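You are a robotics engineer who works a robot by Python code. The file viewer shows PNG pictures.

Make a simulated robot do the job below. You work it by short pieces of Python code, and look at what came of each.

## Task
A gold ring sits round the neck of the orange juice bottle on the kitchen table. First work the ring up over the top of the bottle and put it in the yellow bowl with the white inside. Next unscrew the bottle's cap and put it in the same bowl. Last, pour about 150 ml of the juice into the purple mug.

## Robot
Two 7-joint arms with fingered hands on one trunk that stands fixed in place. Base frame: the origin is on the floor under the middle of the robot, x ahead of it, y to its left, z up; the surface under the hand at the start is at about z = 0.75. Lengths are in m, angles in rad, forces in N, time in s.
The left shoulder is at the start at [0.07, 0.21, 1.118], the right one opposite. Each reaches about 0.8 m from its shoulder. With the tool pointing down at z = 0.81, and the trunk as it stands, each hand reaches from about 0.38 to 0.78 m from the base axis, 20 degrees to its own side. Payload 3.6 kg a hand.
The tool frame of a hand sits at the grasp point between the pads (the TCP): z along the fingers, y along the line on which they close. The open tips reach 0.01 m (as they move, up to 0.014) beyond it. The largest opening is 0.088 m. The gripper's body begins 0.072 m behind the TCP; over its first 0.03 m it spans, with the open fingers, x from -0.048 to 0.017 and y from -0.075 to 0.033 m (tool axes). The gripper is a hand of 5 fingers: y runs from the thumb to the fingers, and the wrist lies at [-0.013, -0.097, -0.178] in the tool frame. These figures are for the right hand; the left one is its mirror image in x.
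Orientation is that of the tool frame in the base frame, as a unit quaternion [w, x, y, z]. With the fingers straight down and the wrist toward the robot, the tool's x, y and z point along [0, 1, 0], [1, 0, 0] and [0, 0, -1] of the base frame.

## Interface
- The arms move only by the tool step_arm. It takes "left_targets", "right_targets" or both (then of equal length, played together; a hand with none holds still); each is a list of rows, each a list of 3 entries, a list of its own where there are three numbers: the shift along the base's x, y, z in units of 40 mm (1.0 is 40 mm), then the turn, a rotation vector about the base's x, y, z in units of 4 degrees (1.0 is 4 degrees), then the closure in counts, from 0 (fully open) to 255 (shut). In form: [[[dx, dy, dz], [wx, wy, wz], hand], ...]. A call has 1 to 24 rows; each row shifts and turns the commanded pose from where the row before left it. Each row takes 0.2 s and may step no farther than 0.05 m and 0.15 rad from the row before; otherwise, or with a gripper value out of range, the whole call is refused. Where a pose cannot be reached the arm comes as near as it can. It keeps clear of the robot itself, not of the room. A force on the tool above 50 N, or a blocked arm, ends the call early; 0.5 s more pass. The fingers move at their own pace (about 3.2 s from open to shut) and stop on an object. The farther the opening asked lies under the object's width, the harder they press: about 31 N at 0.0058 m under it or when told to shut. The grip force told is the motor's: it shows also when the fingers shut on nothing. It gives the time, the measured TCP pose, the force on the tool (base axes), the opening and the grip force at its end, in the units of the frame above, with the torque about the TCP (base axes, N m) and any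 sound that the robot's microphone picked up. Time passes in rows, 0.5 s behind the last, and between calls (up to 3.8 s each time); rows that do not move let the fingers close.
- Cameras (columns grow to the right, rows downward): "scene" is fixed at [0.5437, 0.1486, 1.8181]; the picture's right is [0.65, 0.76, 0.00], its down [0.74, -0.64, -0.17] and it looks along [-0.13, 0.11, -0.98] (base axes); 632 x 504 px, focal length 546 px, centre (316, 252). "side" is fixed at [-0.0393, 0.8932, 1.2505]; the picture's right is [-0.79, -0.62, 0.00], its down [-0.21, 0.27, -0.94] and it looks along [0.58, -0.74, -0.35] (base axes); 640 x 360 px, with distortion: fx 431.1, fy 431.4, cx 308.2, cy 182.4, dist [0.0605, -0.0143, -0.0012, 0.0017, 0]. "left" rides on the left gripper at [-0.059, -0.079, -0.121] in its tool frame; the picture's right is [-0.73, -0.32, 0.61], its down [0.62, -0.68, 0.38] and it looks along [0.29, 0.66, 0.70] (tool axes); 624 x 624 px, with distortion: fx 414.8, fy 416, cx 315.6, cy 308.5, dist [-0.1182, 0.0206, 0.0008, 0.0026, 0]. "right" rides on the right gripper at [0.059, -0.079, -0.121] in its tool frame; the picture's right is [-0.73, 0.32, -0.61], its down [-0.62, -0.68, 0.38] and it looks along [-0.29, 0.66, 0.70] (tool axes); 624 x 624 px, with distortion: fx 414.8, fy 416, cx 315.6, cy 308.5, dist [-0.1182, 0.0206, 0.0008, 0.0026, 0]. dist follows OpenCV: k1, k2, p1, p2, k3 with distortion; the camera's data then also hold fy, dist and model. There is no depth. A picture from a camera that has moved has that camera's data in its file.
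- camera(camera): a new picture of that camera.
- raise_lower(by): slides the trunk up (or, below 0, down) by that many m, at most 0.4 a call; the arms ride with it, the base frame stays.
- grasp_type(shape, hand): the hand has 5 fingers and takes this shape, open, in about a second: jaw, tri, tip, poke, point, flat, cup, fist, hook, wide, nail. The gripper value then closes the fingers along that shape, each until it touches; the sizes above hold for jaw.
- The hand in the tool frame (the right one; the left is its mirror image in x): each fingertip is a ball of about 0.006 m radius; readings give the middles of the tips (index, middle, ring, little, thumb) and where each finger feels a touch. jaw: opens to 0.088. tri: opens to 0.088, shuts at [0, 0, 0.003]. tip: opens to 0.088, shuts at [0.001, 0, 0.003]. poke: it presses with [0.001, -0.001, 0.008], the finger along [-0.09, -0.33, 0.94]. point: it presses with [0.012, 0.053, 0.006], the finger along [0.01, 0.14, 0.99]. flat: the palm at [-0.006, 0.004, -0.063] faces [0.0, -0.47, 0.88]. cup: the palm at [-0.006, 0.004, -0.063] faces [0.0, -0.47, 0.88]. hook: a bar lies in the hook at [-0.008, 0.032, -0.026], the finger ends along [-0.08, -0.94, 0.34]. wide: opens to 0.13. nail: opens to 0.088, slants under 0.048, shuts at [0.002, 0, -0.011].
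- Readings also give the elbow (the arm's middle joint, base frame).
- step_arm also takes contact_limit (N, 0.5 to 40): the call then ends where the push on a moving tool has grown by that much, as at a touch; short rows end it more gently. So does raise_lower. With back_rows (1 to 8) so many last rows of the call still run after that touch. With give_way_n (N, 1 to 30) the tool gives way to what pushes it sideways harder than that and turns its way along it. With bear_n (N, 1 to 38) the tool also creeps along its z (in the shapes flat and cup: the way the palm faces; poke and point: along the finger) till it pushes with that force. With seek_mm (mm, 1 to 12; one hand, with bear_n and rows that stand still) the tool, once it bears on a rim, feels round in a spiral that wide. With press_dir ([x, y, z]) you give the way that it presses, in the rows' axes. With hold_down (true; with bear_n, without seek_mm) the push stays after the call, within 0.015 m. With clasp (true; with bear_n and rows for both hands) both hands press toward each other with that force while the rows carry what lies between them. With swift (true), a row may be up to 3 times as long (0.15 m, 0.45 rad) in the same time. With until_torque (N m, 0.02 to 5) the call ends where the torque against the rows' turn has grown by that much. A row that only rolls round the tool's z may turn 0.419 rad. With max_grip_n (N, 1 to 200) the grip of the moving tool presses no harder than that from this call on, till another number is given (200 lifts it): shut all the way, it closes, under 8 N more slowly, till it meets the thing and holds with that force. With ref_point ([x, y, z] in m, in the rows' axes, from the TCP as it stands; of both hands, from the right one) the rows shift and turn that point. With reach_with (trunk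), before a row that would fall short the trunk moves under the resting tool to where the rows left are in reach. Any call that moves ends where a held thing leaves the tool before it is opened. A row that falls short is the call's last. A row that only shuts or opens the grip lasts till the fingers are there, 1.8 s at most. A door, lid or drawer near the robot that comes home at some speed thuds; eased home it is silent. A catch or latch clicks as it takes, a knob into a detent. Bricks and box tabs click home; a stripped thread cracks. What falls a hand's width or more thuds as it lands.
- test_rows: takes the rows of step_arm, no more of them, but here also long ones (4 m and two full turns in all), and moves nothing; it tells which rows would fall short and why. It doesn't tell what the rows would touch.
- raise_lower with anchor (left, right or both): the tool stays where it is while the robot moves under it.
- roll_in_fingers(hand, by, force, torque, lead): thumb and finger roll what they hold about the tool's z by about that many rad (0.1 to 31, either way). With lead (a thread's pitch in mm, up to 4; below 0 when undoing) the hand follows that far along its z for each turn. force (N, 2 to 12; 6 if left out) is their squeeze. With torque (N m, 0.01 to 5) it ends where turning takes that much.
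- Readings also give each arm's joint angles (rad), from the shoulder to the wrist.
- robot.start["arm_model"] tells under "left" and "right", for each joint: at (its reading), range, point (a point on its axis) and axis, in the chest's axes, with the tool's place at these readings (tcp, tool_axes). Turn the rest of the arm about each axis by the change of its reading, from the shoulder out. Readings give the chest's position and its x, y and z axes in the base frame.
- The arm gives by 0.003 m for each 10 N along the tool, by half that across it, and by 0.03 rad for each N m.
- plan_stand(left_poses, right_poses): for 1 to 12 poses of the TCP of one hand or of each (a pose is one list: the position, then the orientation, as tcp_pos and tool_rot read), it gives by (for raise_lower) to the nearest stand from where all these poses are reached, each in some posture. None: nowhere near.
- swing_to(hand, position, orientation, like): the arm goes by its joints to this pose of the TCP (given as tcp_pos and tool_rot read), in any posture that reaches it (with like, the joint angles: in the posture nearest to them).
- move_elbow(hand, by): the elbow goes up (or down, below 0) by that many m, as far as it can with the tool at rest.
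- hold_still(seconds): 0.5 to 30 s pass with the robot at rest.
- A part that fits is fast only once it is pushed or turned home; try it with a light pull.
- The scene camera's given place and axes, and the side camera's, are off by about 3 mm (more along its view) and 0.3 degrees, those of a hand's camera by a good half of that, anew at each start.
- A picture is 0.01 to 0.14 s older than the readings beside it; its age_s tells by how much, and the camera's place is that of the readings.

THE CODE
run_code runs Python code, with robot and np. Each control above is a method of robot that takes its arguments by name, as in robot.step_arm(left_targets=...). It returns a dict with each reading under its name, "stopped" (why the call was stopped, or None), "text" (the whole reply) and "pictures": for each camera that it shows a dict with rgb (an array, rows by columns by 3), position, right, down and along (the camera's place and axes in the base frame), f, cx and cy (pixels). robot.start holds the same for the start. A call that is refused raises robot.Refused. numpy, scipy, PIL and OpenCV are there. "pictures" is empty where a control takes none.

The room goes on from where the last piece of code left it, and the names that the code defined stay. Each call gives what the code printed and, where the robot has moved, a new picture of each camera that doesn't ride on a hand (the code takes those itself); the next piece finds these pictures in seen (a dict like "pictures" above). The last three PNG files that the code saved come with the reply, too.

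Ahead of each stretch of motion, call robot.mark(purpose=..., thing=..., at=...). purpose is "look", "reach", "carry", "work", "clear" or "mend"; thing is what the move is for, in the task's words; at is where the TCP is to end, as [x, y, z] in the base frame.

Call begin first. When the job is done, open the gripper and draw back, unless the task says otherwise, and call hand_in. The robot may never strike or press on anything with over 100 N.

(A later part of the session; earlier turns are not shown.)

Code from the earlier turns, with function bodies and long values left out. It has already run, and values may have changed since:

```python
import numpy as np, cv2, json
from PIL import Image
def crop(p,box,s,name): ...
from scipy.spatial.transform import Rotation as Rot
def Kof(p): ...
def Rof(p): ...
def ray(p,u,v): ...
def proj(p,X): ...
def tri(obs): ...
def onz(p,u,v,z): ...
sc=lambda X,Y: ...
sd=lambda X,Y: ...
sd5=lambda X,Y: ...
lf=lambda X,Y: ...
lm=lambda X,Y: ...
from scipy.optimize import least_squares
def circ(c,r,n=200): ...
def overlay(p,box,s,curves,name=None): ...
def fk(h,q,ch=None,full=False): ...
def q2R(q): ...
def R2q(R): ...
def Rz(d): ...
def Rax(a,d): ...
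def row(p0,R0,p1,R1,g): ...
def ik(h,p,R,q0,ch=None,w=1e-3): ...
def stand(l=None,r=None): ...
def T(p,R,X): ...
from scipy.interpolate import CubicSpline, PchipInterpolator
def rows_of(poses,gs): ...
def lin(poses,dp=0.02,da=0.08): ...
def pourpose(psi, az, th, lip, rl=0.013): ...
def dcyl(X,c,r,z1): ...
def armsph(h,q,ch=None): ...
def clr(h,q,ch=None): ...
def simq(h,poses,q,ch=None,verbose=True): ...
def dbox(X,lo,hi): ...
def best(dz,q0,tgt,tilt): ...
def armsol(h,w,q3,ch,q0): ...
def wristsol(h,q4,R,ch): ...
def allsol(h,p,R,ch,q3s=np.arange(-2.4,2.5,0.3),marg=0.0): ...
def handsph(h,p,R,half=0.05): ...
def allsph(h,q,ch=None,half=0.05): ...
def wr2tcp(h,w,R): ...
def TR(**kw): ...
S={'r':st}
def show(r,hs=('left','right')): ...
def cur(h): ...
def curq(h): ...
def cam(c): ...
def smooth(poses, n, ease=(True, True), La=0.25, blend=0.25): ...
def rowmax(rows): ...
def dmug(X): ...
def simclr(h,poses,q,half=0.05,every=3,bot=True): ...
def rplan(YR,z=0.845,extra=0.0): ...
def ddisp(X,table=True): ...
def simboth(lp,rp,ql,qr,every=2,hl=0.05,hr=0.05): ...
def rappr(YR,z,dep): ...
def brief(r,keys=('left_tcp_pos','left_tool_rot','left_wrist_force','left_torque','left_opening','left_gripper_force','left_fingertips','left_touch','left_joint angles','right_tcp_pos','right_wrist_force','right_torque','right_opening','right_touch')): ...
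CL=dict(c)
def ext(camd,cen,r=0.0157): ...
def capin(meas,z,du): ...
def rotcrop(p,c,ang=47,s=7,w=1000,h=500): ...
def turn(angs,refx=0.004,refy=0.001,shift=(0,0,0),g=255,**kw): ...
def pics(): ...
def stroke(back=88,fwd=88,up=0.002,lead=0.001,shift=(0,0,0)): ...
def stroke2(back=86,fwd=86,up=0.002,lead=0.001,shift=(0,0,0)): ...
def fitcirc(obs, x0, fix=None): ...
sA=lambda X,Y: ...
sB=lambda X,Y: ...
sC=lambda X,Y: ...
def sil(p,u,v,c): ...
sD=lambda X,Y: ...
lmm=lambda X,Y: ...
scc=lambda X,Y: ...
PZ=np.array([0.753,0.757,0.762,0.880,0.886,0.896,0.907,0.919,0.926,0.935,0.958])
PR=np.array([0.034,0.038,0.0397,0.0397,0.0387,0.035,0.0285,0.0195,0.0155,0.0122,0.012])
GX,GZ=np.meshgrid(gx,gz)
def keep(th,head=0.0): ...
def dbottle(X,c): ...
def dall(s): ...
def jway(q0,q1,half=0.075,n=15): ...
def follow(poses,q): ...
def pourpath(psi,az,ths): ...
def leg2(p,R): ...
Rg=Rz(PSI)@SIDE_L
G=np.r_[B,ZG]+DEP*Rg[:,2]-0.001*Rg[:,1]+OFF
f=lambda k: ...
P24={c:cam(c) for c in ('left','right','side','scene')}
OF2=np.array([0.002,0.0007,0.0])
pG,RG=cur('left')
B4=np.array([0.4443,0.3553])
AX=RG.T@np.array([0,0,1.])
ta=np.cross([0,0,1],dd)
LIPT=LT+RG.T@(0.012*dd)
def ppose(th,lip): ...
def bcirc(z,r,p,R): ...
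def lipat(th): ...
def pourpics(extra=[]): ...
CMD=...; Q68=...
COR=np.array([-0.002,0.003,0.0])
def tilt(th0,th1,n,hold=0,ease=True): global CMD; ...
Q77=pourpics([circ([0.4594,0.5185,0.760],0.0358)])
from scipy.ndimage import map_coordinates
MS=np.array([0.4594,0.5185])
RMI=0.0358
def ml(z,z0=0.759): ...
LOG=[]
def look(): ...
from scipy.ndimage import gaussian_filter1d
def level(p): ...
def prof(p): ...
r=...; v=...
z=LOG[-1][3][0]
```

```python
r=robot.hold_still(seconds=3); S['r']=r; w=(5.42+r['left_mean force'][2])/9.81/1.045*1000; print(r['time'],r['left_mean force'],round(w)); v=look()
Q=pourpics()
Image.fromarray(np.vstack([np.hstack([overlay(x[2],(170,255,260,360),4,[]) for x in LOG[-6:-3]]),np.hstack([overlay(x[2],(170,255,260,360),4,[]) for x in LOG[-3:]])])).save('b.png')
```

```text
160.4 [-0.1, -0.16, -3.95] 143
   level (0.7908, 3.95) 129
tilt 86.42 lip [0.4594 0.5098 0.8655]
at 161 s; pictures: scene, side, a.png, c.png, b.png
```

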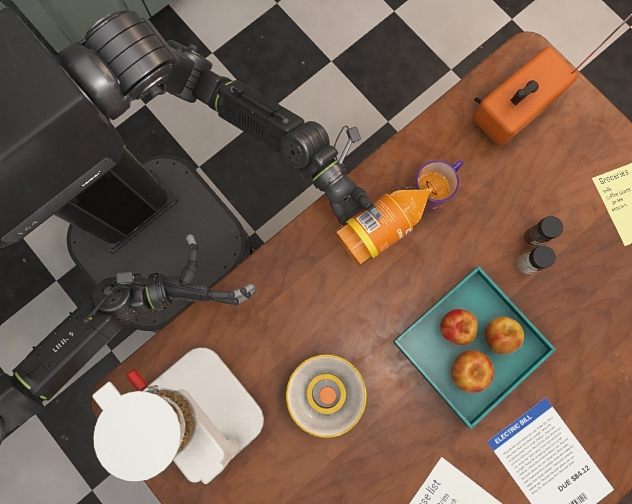

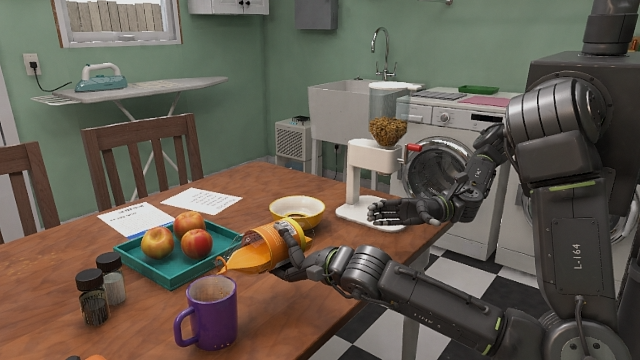

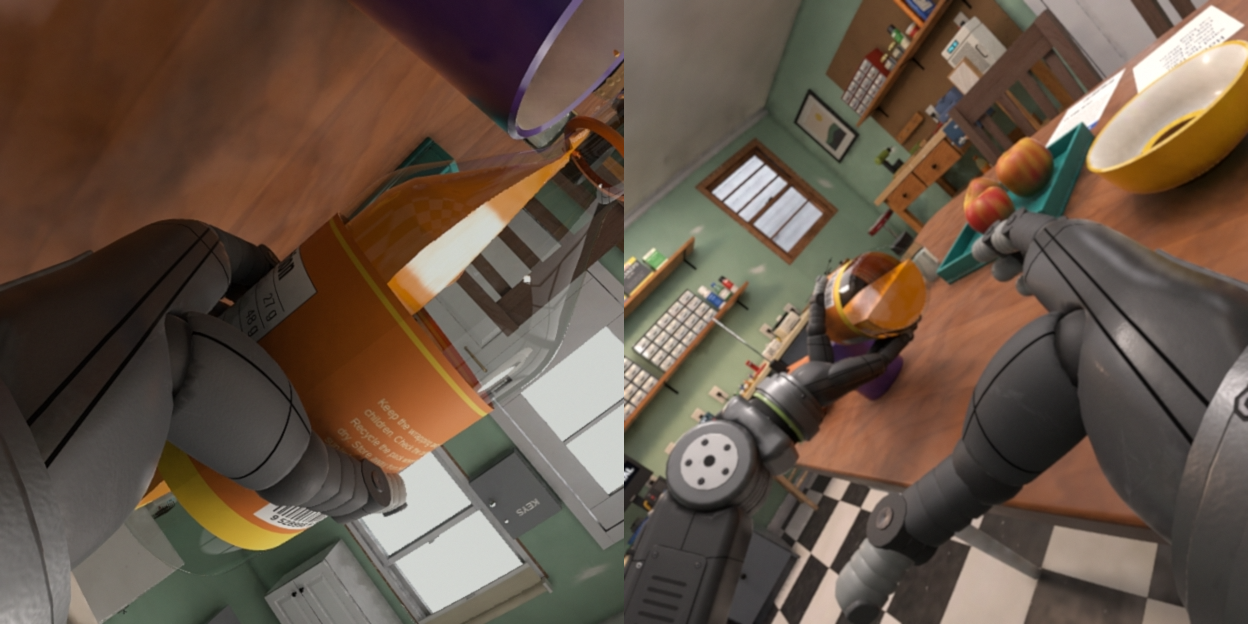

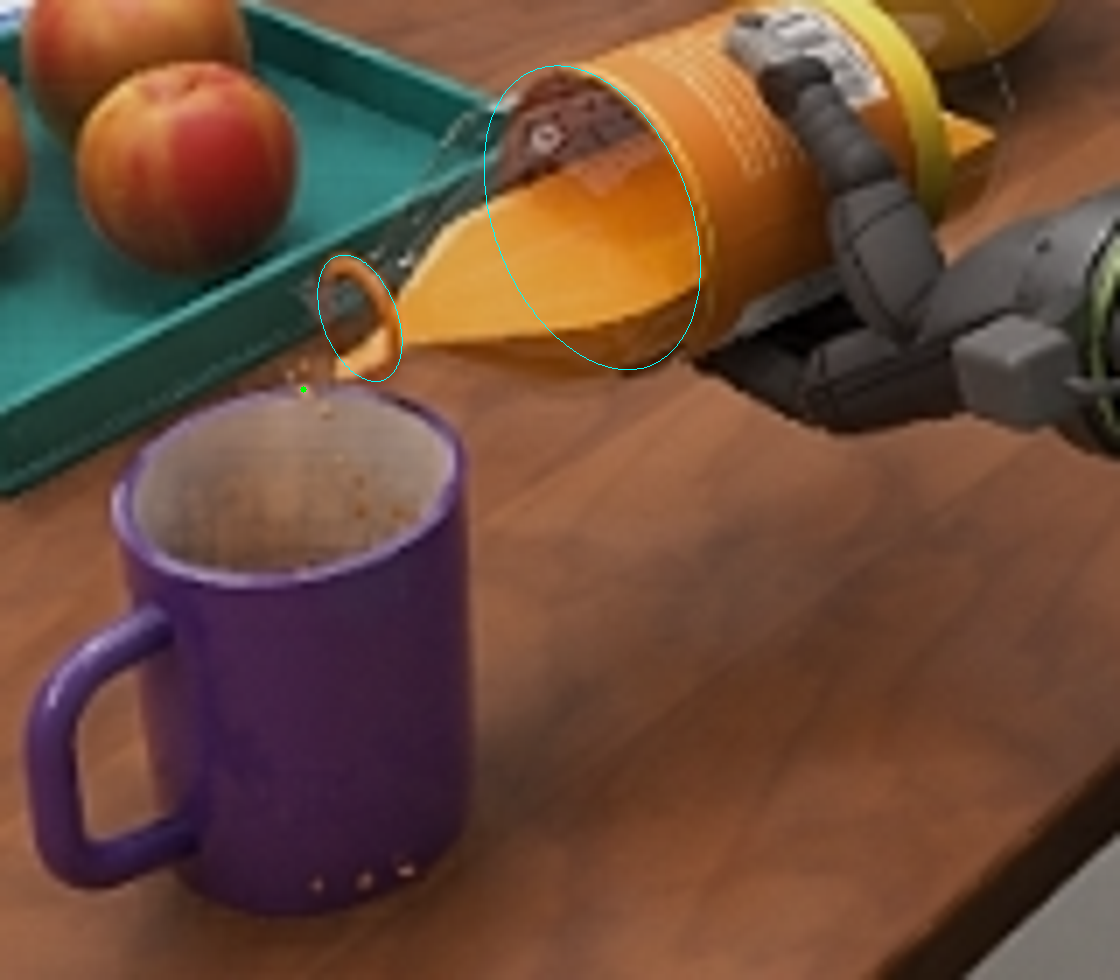

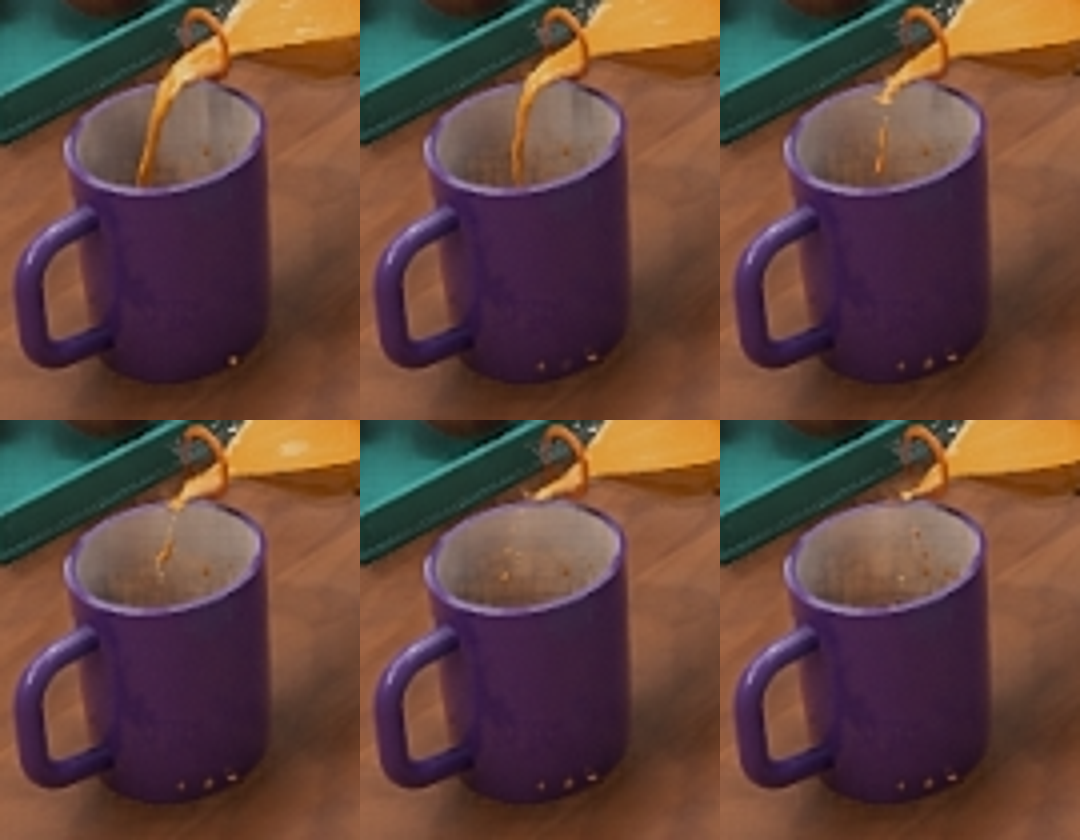

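```python
Qn=cam('left'); v=look()
def tcirc(z,r): return (circ([*B4,z],r)+OF2-pG)@RG
def ov(p,box,s):
    c=dict(CL); c['rgb']=p['rgb']; return overlay(c,box,s,[tcirc(0.8685,0.04),tcirc(0.9415,0.0155)])
Image.fromarray(np.hstack([ov(x,(375,265,455,355),6) for x in (Q68['left'],Q77['left'],Qn)])).save('a.png')
Image.fromarray(np.hstack([ov(x,(310,100,624,440),2) for x in (P24['left'],Q77['left'],Qn)])).save('b.png')
```

```text
level (0.7927, 3.73) 137
at 166 s; pictures: a.png, b.png
```

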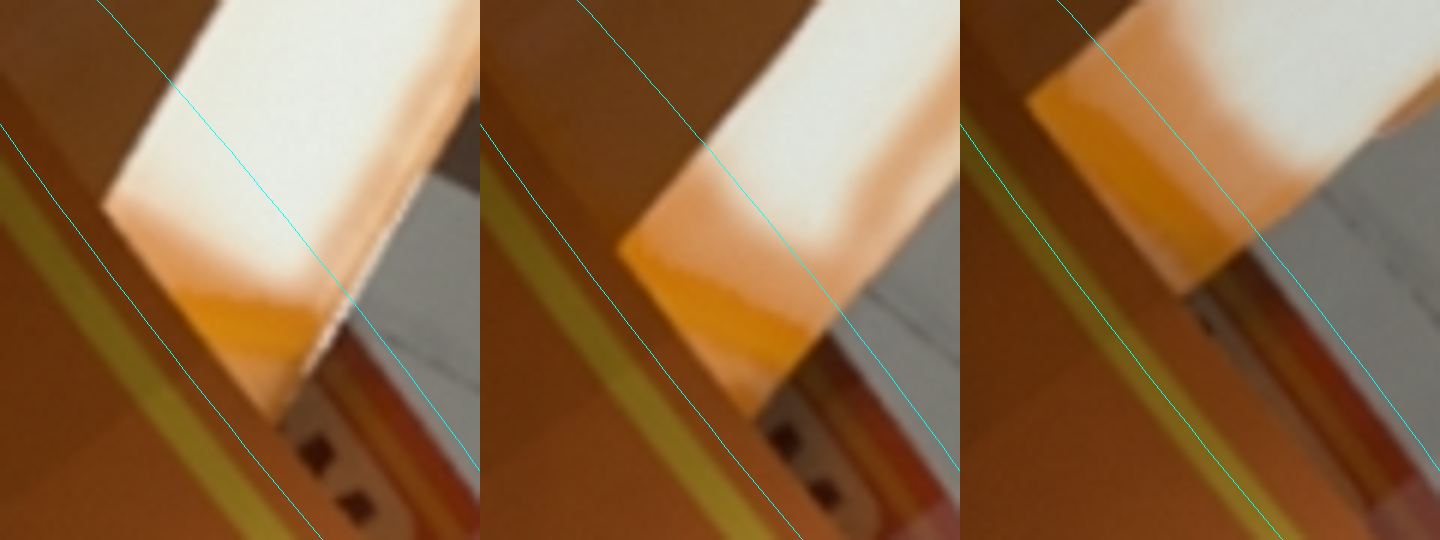

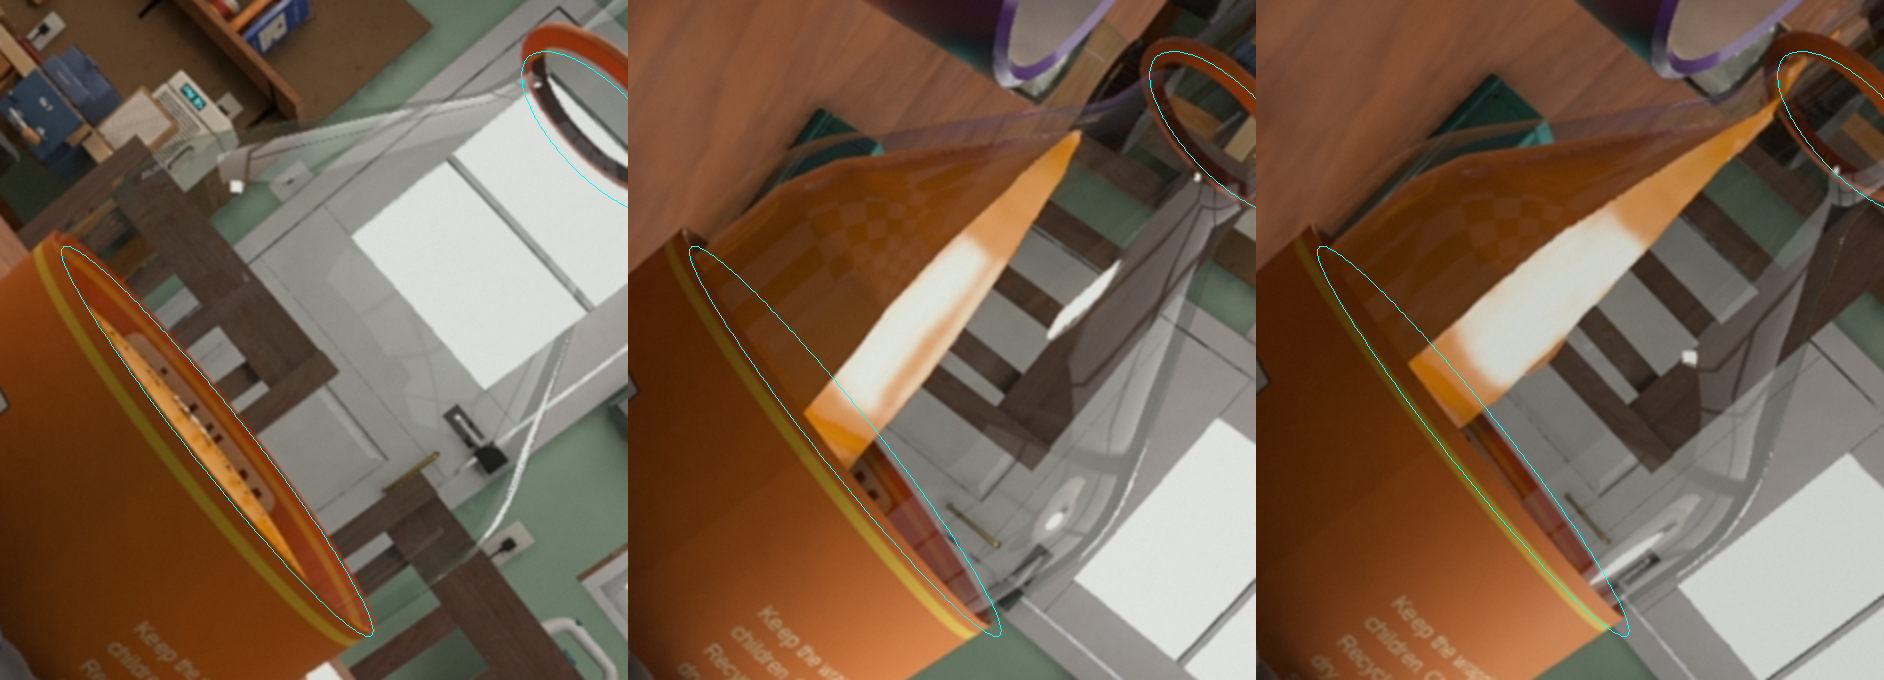

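```python
v=look()
th=87
if v<146:
    r=tilt(87,87.8,2); th=87.8; v=look()
    for i in range(5):
        if v>=146: break
        r=robot.hold_still(seconds=0.5); S['r']=r; print(r['time']); v=look()
r=tilt(th,74,9); look()
r=robot.hold_still(seconds=3); S['r']=r; w=(5.42+r['left_mean force'][2])/9.81/1.045*1000; print(r['time'],r['left_mean force'],round(w)); v=look()
Q=pourpics()
z=LOG[-1][3][0]
Image.fromarray(np.hstack([overlay(LOG[-1][1],(410,155,465,210),10,[]),overlay(LOG[-1][1],(410,155,465,210),10,[circ([*MS,z],RMI),circ([*MS,0.843],RMI)])])).save('b.png')
```

```text
level (0.7923, 4.02) 136
t 170.7 None [-0.4, 0.5, -4.5] None []
   level (0.7931, 4.07) 139
171.7
   level (0.7936, 3.62) 141
172.6
   level (0.7922, 4.74) 135
173.6
   level (0.7925, 4.52) 136
174.5
   level (0.7937, 3.67) 141
175.4
   level (0.7929, 3.48) 138
t 178.1 None [0.4, -0.3, -3.2] None []
   level (0.7903, 4.29) 127
181.1 [-0.08, 0.07, -3.87] 151
   level (0.7908, 4.37) 129
tilt 73.67 lip [0.4579 0.5097 0.8799]
at 181 s; pictures: scene, side, a.png, c.png, b.png
```

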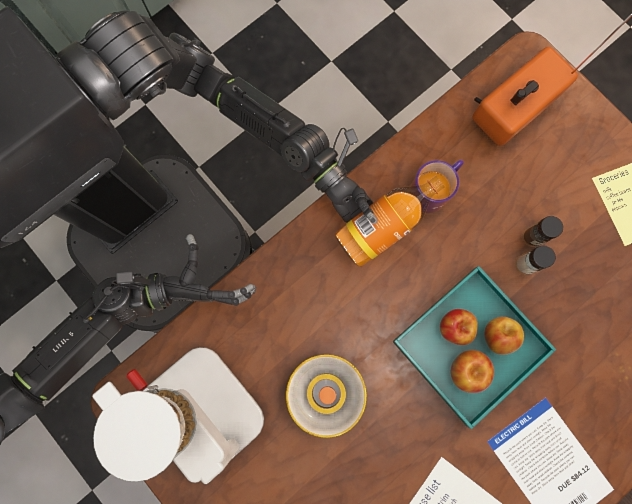

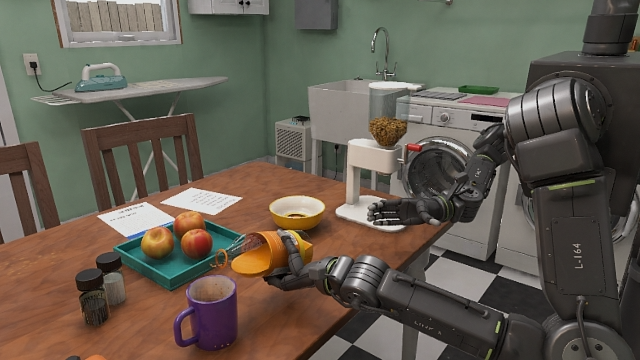

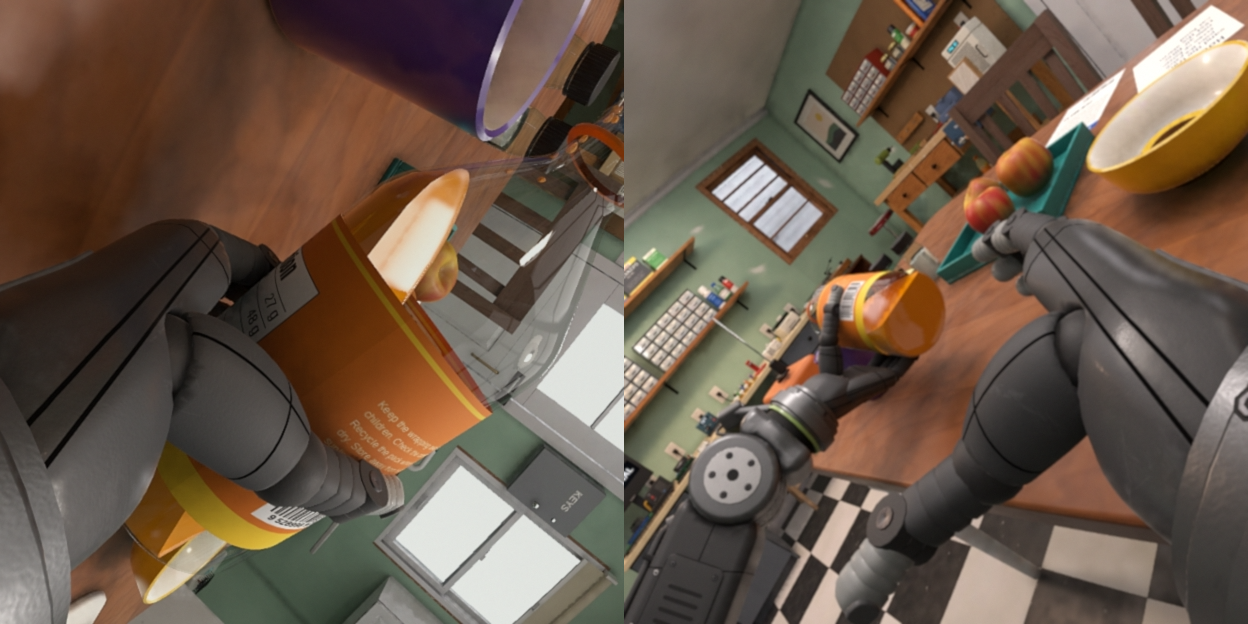

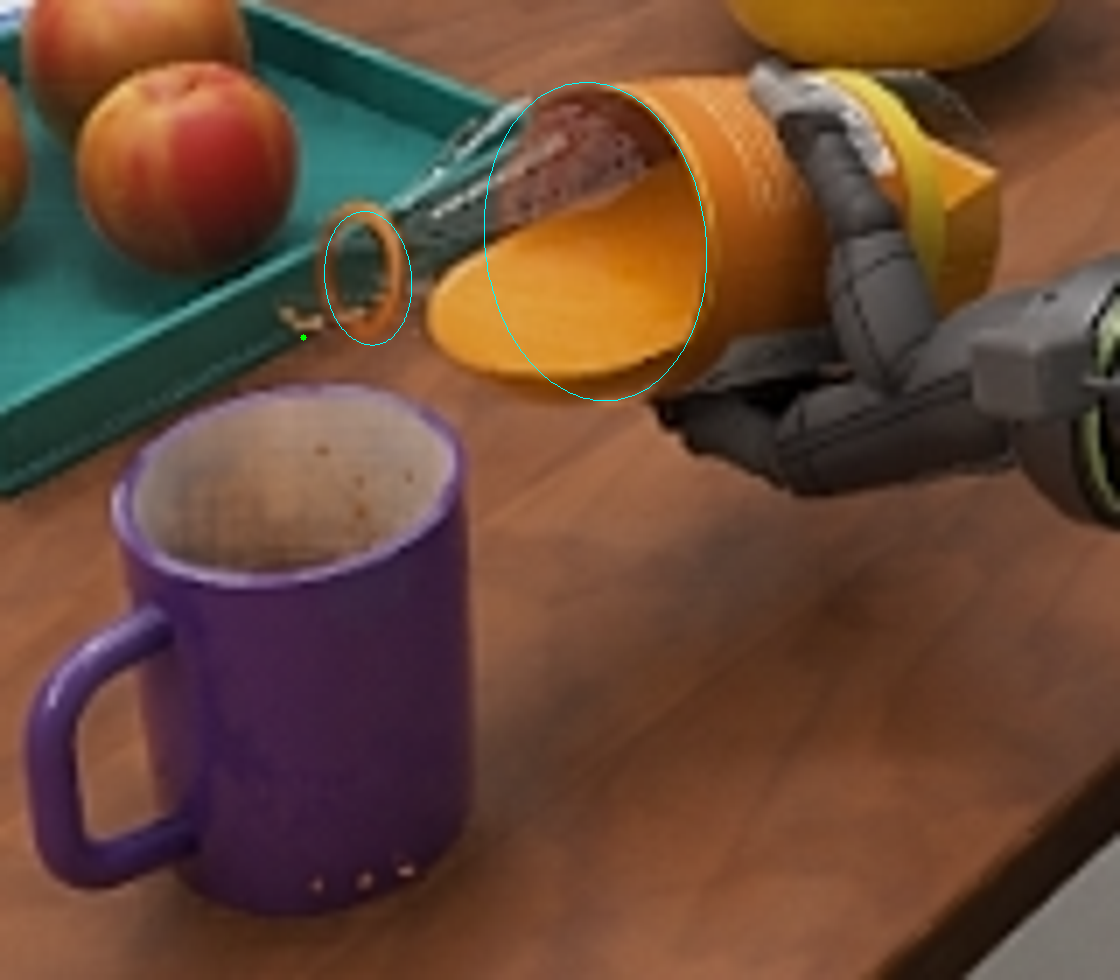

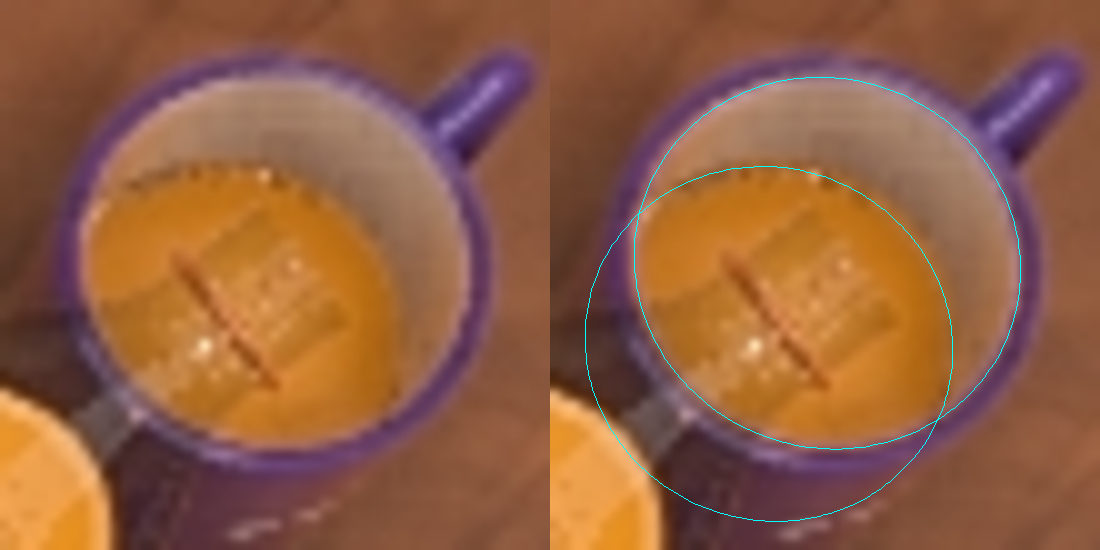

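```python
Q74=Q
Image.fromarray(np.hstack([overlay(x['left'],(320,110,624,430),2,[]) for x in (Q68,Q77,Q74)])).save('a.png')
overlay(Q74['left'],(120,110,624,610),2,[],'b.png')
Image.fromarray(np.hstack([overlay(x['right'],(225,255,335,365),6,[]) for x in (Q77,Q74)])).save('c.png')
```

```text
at 181 s; pictures: a.png, b.png, c.png
```

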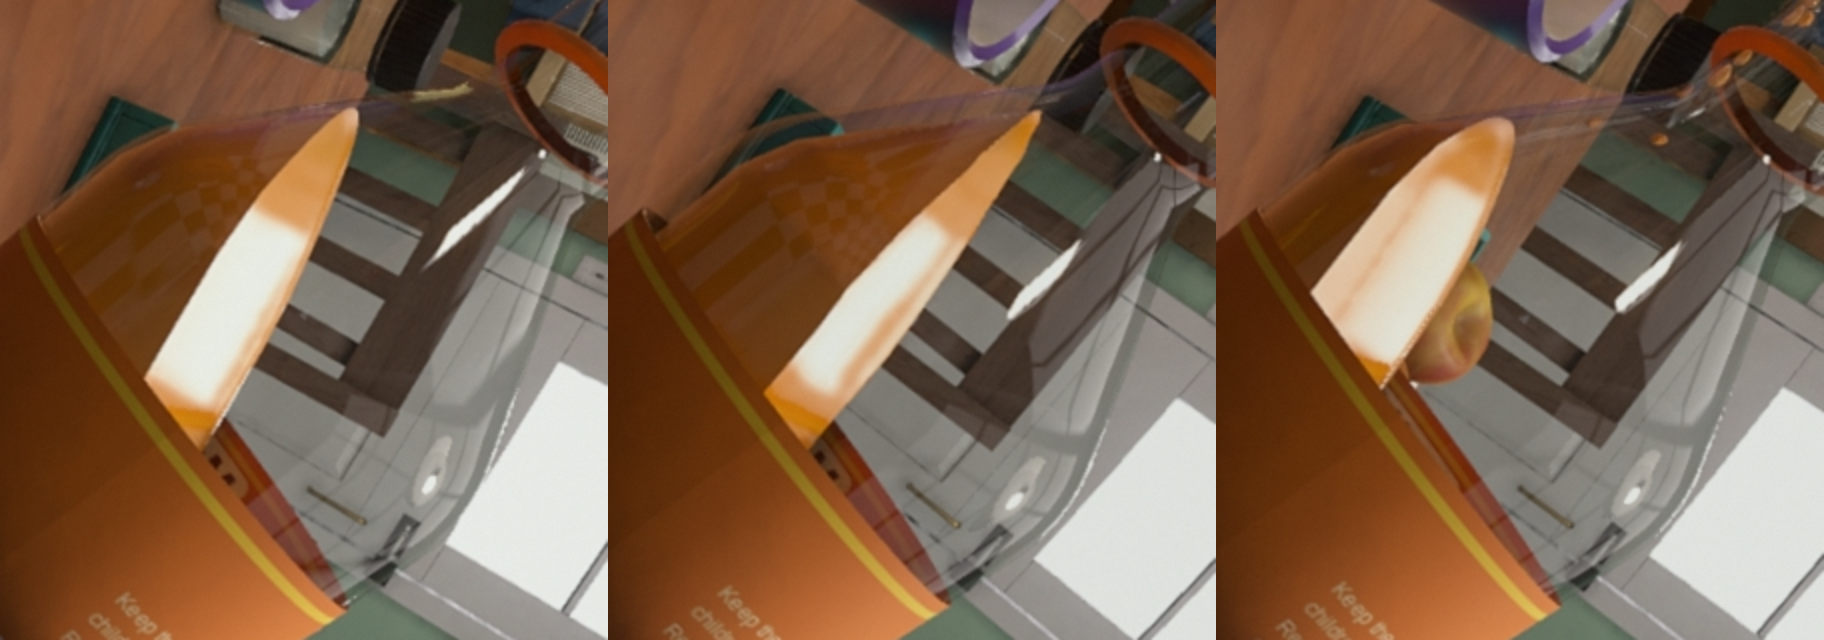

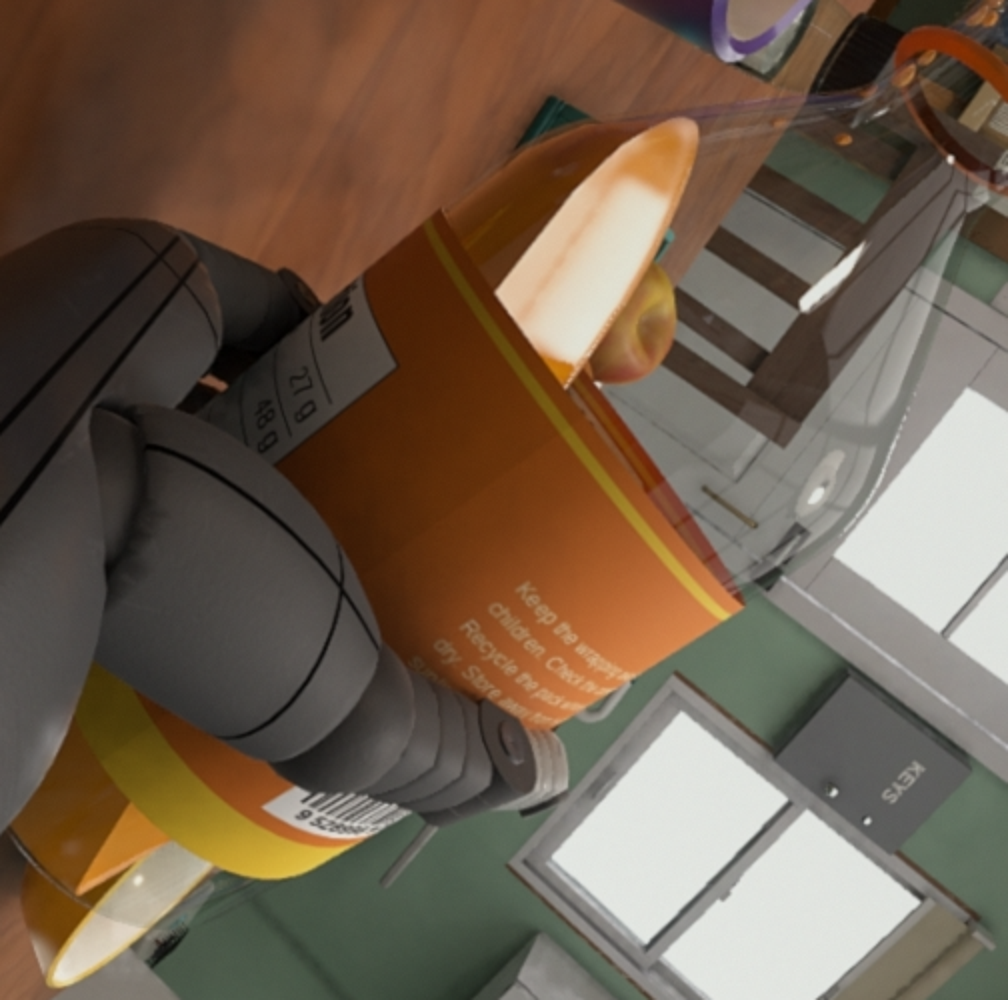

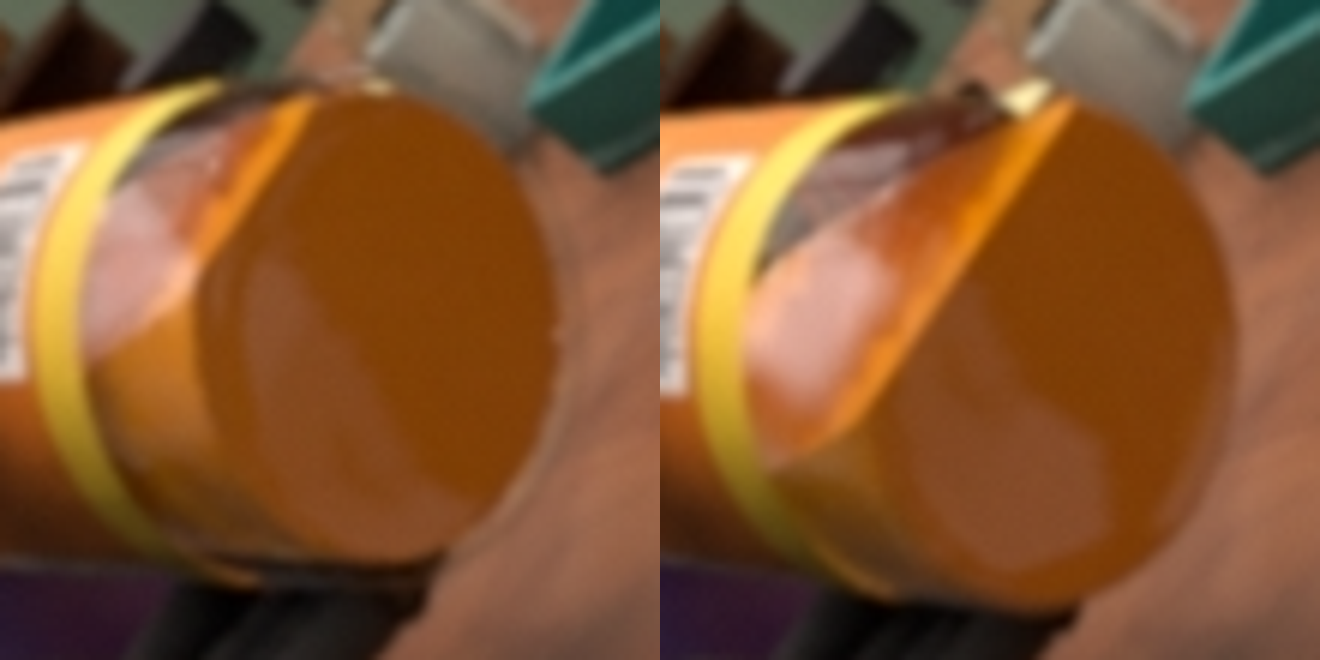

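```python
A=lambda L:np.array([(320+x/2-0.5,110+y/2-0.5) for x,y in L]); Bq=lambda L:np.array([(120+x/2-0.5,110+y/2-0.5) for x,y in L])
low=Bq([(75,725),(130,800),(190,855),(260,878)])
D68=dict(p=Q68['left'],lab=A([(38,215),(147,378),(203,450),(345,607)]),band=A([(497,55),(530,20),(515,110),(560,160),(590,35)]),
   wl=A([(147,378),(190,303),(240,222),(290,160),(330,118),(350,107),(357,140),(335,210),(290,305),(245,383),(205,448)]),low=low+[0,2])
D74=dict(p=Q74['left'],lab=A([(41,210),(96,293),(167,388),(344,604)]),band=A([(496,60),(530,27),(515,117),(560,168),(590,43)]),
   wl=np.vstack([A([(96,293),(150,215),(200,162),(250,125),(280,117),(298,145),(275,215),(230,298),(190,360),(167,388)]),Bq([(80,890),(130,805)])]),low=low)
def fitvol(Dd,th,wall):
    p=Dd['p']; pt,Rt=ppose(th,lipat(th)+(0 if th==68 else COR))
    R0=Rt@RG.T; c0=T(pt-OF2,Rt,RG.T@(np.r_[B4,0.8685]+OF2-pG))[0]
    t=np.linspace(0,2*np.pi,720); zs=np.linspace(0.755,0.95,900); rs=PchipInterpolator(PZ,PR)(zs)-wall
    def curves(x):
        R=Rot.from_rotvec(R0@np.r_[x[3:5],0]).as_matrix()@R0; c=c0+x[:3]; a=R[:,2]
        u=np.array([0,0,1.])-a[2]*a; u/=np.linalg.norm(u); w=np.cross(a,u)
        C=lambda z,r: c+(z-0.8685)*a+r*(np.outer(np.cos(t),u)+np.outer(np.sin(t),w))
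        xu=(x[5]-(zs-0.8685)*a[2])/u[2]; ok=np.abs(xu)<rs; y=np.sqrt(rs[ok]**2-xu[ok]**2); base=c+np.outer(zs[ok]-0.8685,a)+np.outer(xu[ok],u)
        return C(0.8685,0.0401),C(0.9415,0.0158),C(x[6],0.0401),np.vstack([base+np.outer(y,w),(base-np.outer(y,w))[::-1]]),a
    def dist(pts,C):
        uv=proj(p,C); a=uv[:-1]; d=uv[1:]-a; k=np.clip(((pts[:,None]-a)*d).sum(2)/((d*d).sum(1)+1e-9),0,1); return np.linalg.norm(pts[:,None]-a-k[...,None]*d,axis=2).min(1)
    def f(x):
        c1,c2,c3,c4,a=curves(x); uv=proj(p,c1); e=Dd['lab'][3]-Dd['lab'][0]; e/=np.linalg.norm(e); s=uv@e
        return np.r_[dist(Dd['lab'],c1),s.min()-Dd['lab'][0]@e,s.max()-Dd['lab'][3]@e,0.5*dist(Dd['band'],c2),0.5*dist(Dd['low'],c3),dist(Dd['wl'],c4),x[:3]/0.004,x[3:5]/0.03]
    s=least_squares(f,[0,0,0,0,0,0.003 if th==68 else -0.006,0.781],x_scale=[.001]*3+[.01]*2+[.001]*2,diff_step=None)
    a=curves(s.x)[4]; RI_=PchipInterpolator(PZ,PR)(GZ)-wall; dv=2*np.sqrt(np.maximum(RI_**2-GX**2,0))*0.25
    V=dv[(GZ-0.8685)*a[2]-GX*np.sqrt(1-a[2]**2)<s.x[5]].sum()
    print(th,wall,np.round(s.x,4),'tilt %.2f rms %.2f V %.0f'%(np.degrees(np.arccos(a[2])),np.sqrt(np.mean(s.fun**2)),V)); return V,curves(s.x)[:4]
for wall in (0.0006,0.0012,0.002):
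    v1,c1=fitvol(D68,68,wall); v2,c2=fitvol(D74,74,wall); print('poured',v1-v2)
    if wall==0.0012: Image.fromarray(np.hstack([overlay(Q68['left'],(120,110,624,610),2,c1),overlay(Q74['left'],(120,110,624,610),2,c2)])).save('a.png')
```

```text
68 0.0006 [ 0.0027  0.0011 -0.0024  0.0119  0.0378  0.0006  0.7788] tilt 67.41 rms 0.89 V 514
74 0.0006 [ 0.0022  0.0015 -0.0004  0.0236  0.0685 -0.0122  0.7809] tilt 72.83 rms 1.14 V 343
poured 170.68293299165822
68 0.0012 [ 0.0024  0.0012 -0.0025  0.0113  0.0382  0.0006  0.7791] tilt 67.45 rms 0.89 V 499
74 0.0012 [ 0.0017  0.0016 -0.0005  0.0231  0.0711 -0.0121  0.7816] tilt 72.86 rms 1.06 V 334
poured 165.12797740513162
68 0.002 [ 0.0019  0.0013 -0.0025  0.0101  0.0388  0.0007  0.7795] tilt 67.51 rms 1.03 V 480
74 0.002 [ 0.0011  0.0017 -0.0005  0.0168  0.073  -0.012   0.7822] tilt 73.23 rms 1.10 V 318
poured 161.47509851963798
at 181 s; pictures: none, as the robot has not moved
```

```python
import inspect
print(CMD); print(cur('left')); print(pG,RG,ta); print(G,Rg)
print(S['r']['text'])
```

```text
(array([0.4571, 0.3801, 0.856 ]), array([[-0.0326,  0.4464,  0.8942],
       [-0.9631,  0.225 , -0.1475],
       [-0.2671, -0.8661,  0.4226]]))
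(array([0.4577, 0.3794, 0.8555]), array([[-0.0363,  0.4447,  0.8949],
       [-0.9614,  0.2288, -0.1527],
       [-0.2727, -0.8659,  0.4193]]))
[0.4491 0.3545 0.8254] [[ 0.0007  0.4694  0.883 ]
 [-0.0089  0.883  -0.4694]
 [-1.     -0.0076  0.0048]] [-0.9994  0.0349  0.    ]
[0.4516 0.3543 0.825 ] [[ 0.      0.4695  0.8829]
 [ 0.      0.8829 -0.4695]
 [-1.      0.      0.    ]]
time: 181.1
left_tcp_pos: [0.4577, 0.3794, 0.8555]
left_tool_rot: [0.635, -0.281, 0.46, -0.554]
left_wrist_force: [0.2, -1.0, -4.1]
left_mean force: [-0.08, 0.07, -3.87]
left_torque: [0.01, 0.01, 0.01]
left_opening: 0.072
left_gripper_force: 27.7
left_shape: wide
left_fingertips: [[-0.0052, 0.0453, 0.0027], [0.01, 0.0424, 0.0039], [0.0242, 0.0435, -0.0001], [0.0362, 0.0487, -0.0174], [-0.0003, -0.0388, 0.0029]]
left_touch: [[-0.0066, 0.042, -0.0097], [0.0105, 0.0394, 0.0031], [0.0234, 0.0412, -0.0022], -, [0.0, -0.0366, -0.0024]]
left_joint angles: [-0.443, 0.286, 0.386, 2.073, 0.871, -0.38, 2.402]
left_elbow: [-0.0305, 0.3077, 0.8448]
right_tcp_pos: [0.3201, 0.133, 0.8682]
right_tool_rot: [0.541, -0.456, -0.541, -0.455]
right_wrist_force: [0.1, -0.6, 0.3]
right_mean force: [-0.05, 0.02, 0.05]
right_torque: [0.0, -0.01, 0.01]
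right_opening: 0.1299
right_gripper_force: 0.1
right_shape: wide
right_fingertips: [[0.0051, 0.0701, -0.0118], [-0.01, 0.071, -0.0107], [-0.0226, 0.071, -0.0133], [-0.0368, 0.0658, -0.0315], [-0.0005, -0.071, -0.0133]]
right_joint angles: [0.866, 0.532, -1.845, 2.079, -1.108, -0.646, -2.829]
right_elbow: [0.2769, -0.3415, 0.9349]
trunk travel left (down, up): [-0.655, 0.285]
chest position: [0.0022, 0.0013, 1.1193]
chest axes: [[1.0, 0.0, -0.0018], [0.0, 1.0, -0.0009], [0.0018, 0.0009, 1.0]]
at 181 s; pictures: none, as the robot has not moved
```

```python
print(OF2,B4)
pourpics()
```

```text
[0.002  0.0007 0.    ] [0.4443 0.3553]
tilt 73.67 lip [0.4579 0.5097 0.8799]
at 181 s; pictures: a.png, b.png, c.png
```

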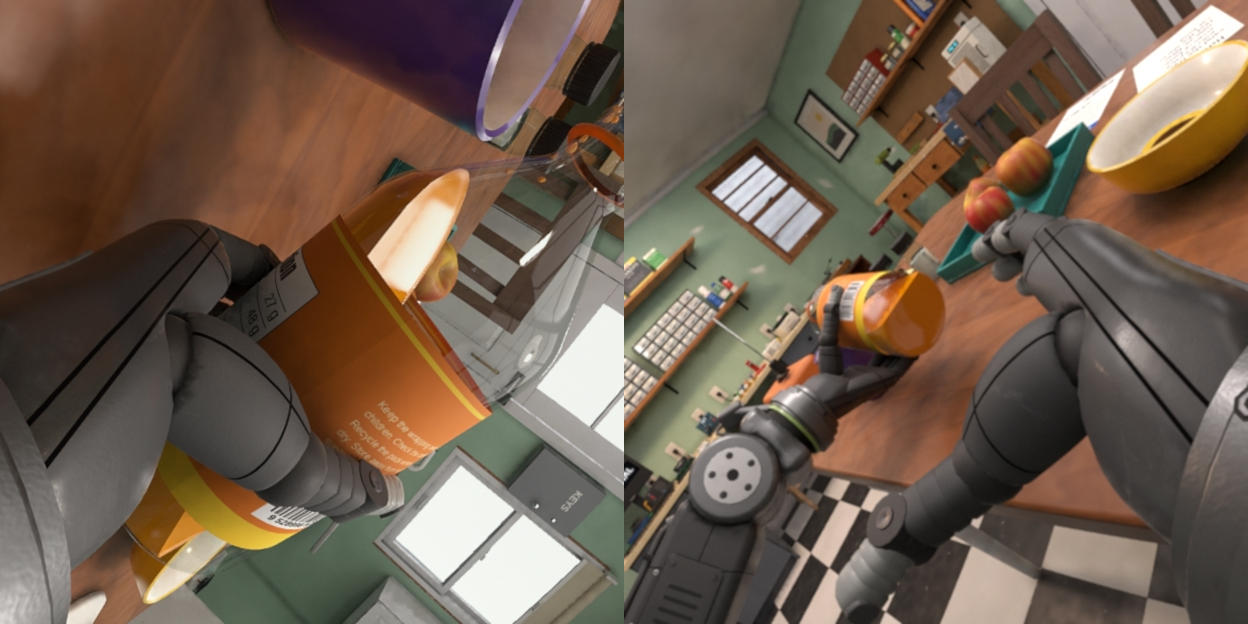

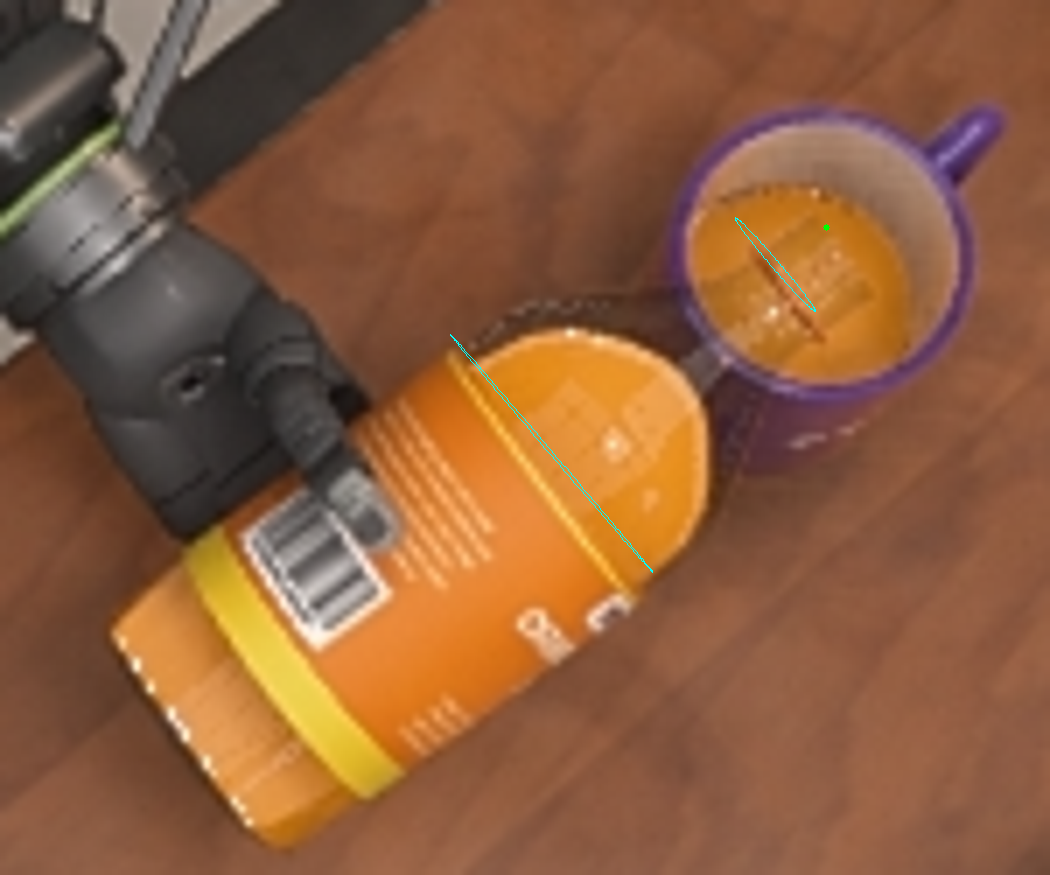

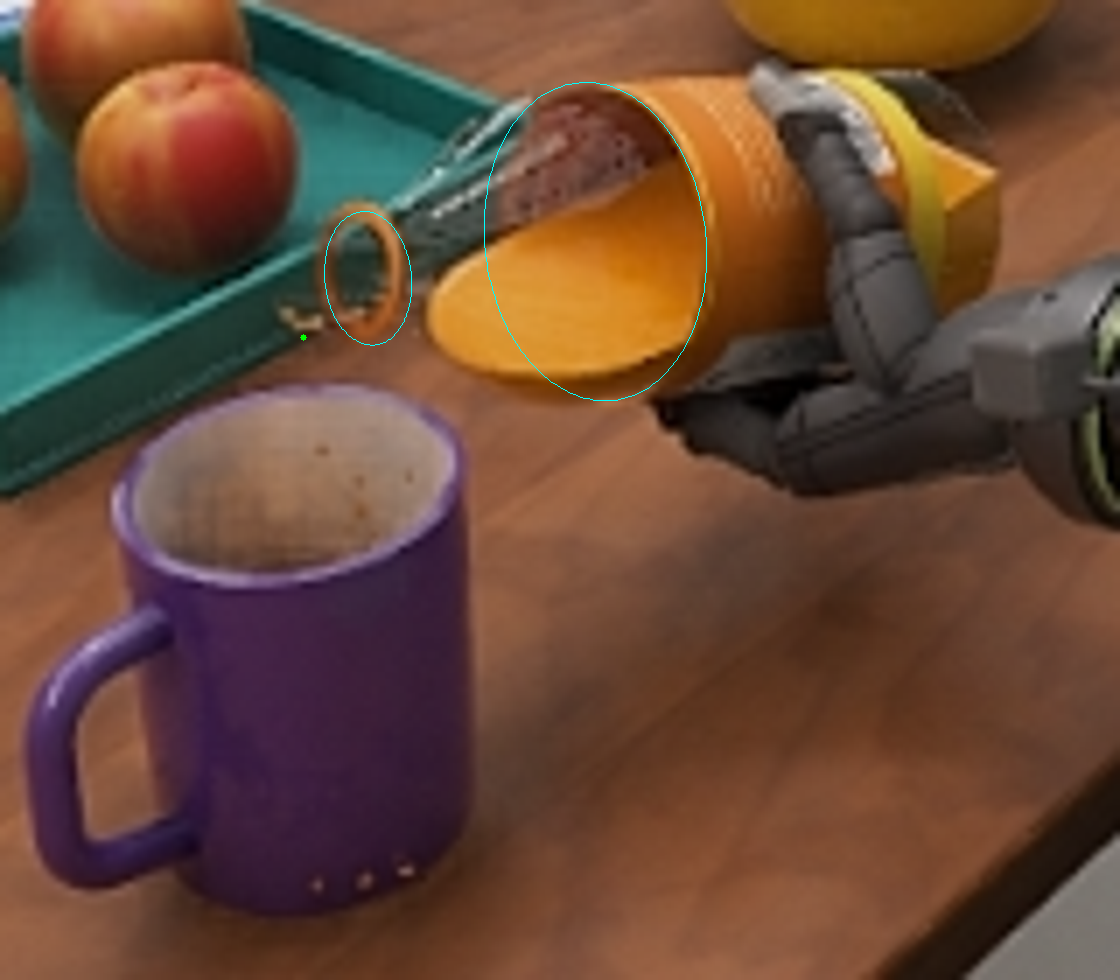

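```python
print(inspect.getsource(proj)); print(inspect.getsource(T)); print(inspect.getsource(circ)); print(AX,LIPT,PZ,PR)
Qs=[{c:cam(c) for c in ('left','right','side','scene')} for _ in range(4)]
Q=Qs[0]
for c in Q: Q[c]=dict(Q[c]); Q[c]['rgb']=np.mean([q[c]['rgb'].astype(float) for q in Qs],0).round().astype(np.uint8)
p,R=cur('left')
cc=[bcirc(0.9415,0.0155,p,R),bcirc(0.8685,0.04,p,R),bcirc(0.753,0.04,p,R),bcirc(0.783,0.04,p,R)]
overlay(Q['right'],(170,250,340,380),6,cc,'a.png')
overlay(Q['left'],(0,0,624,624),2,cc,'b.png')
overlay(Q['scene'],(320,145,470,280),7,cc,'c.png')
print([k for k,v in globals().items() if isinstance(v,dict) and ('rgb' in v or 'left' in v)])
```

```text
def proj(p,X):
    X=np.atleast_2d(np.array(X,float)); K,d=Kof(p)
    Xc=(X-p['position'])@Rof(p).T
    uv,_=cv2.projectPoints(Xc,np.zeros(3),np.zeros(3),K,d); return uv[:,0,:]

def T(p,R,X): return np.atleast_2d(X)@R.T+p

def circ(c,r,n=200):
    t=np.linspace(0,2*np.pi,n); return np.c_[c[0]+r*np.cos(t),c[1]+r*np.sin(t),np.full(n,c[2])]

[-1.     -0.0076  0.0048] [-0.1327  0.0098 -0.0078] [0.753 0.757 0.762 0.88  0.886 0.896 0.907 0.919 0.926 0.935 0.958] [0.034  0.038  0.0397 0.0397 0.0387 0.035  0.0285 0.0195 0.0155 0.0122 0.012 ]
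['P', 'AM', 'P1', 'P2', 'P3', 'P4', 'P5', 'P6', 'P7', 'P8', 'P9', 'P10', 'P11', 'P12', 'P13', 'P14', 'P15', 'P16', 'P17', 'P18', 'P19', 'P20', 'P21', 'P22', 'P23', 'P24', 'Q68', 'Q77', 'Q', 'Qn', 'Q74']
at 181 s; pictures: a.png, b.png, c.png
```

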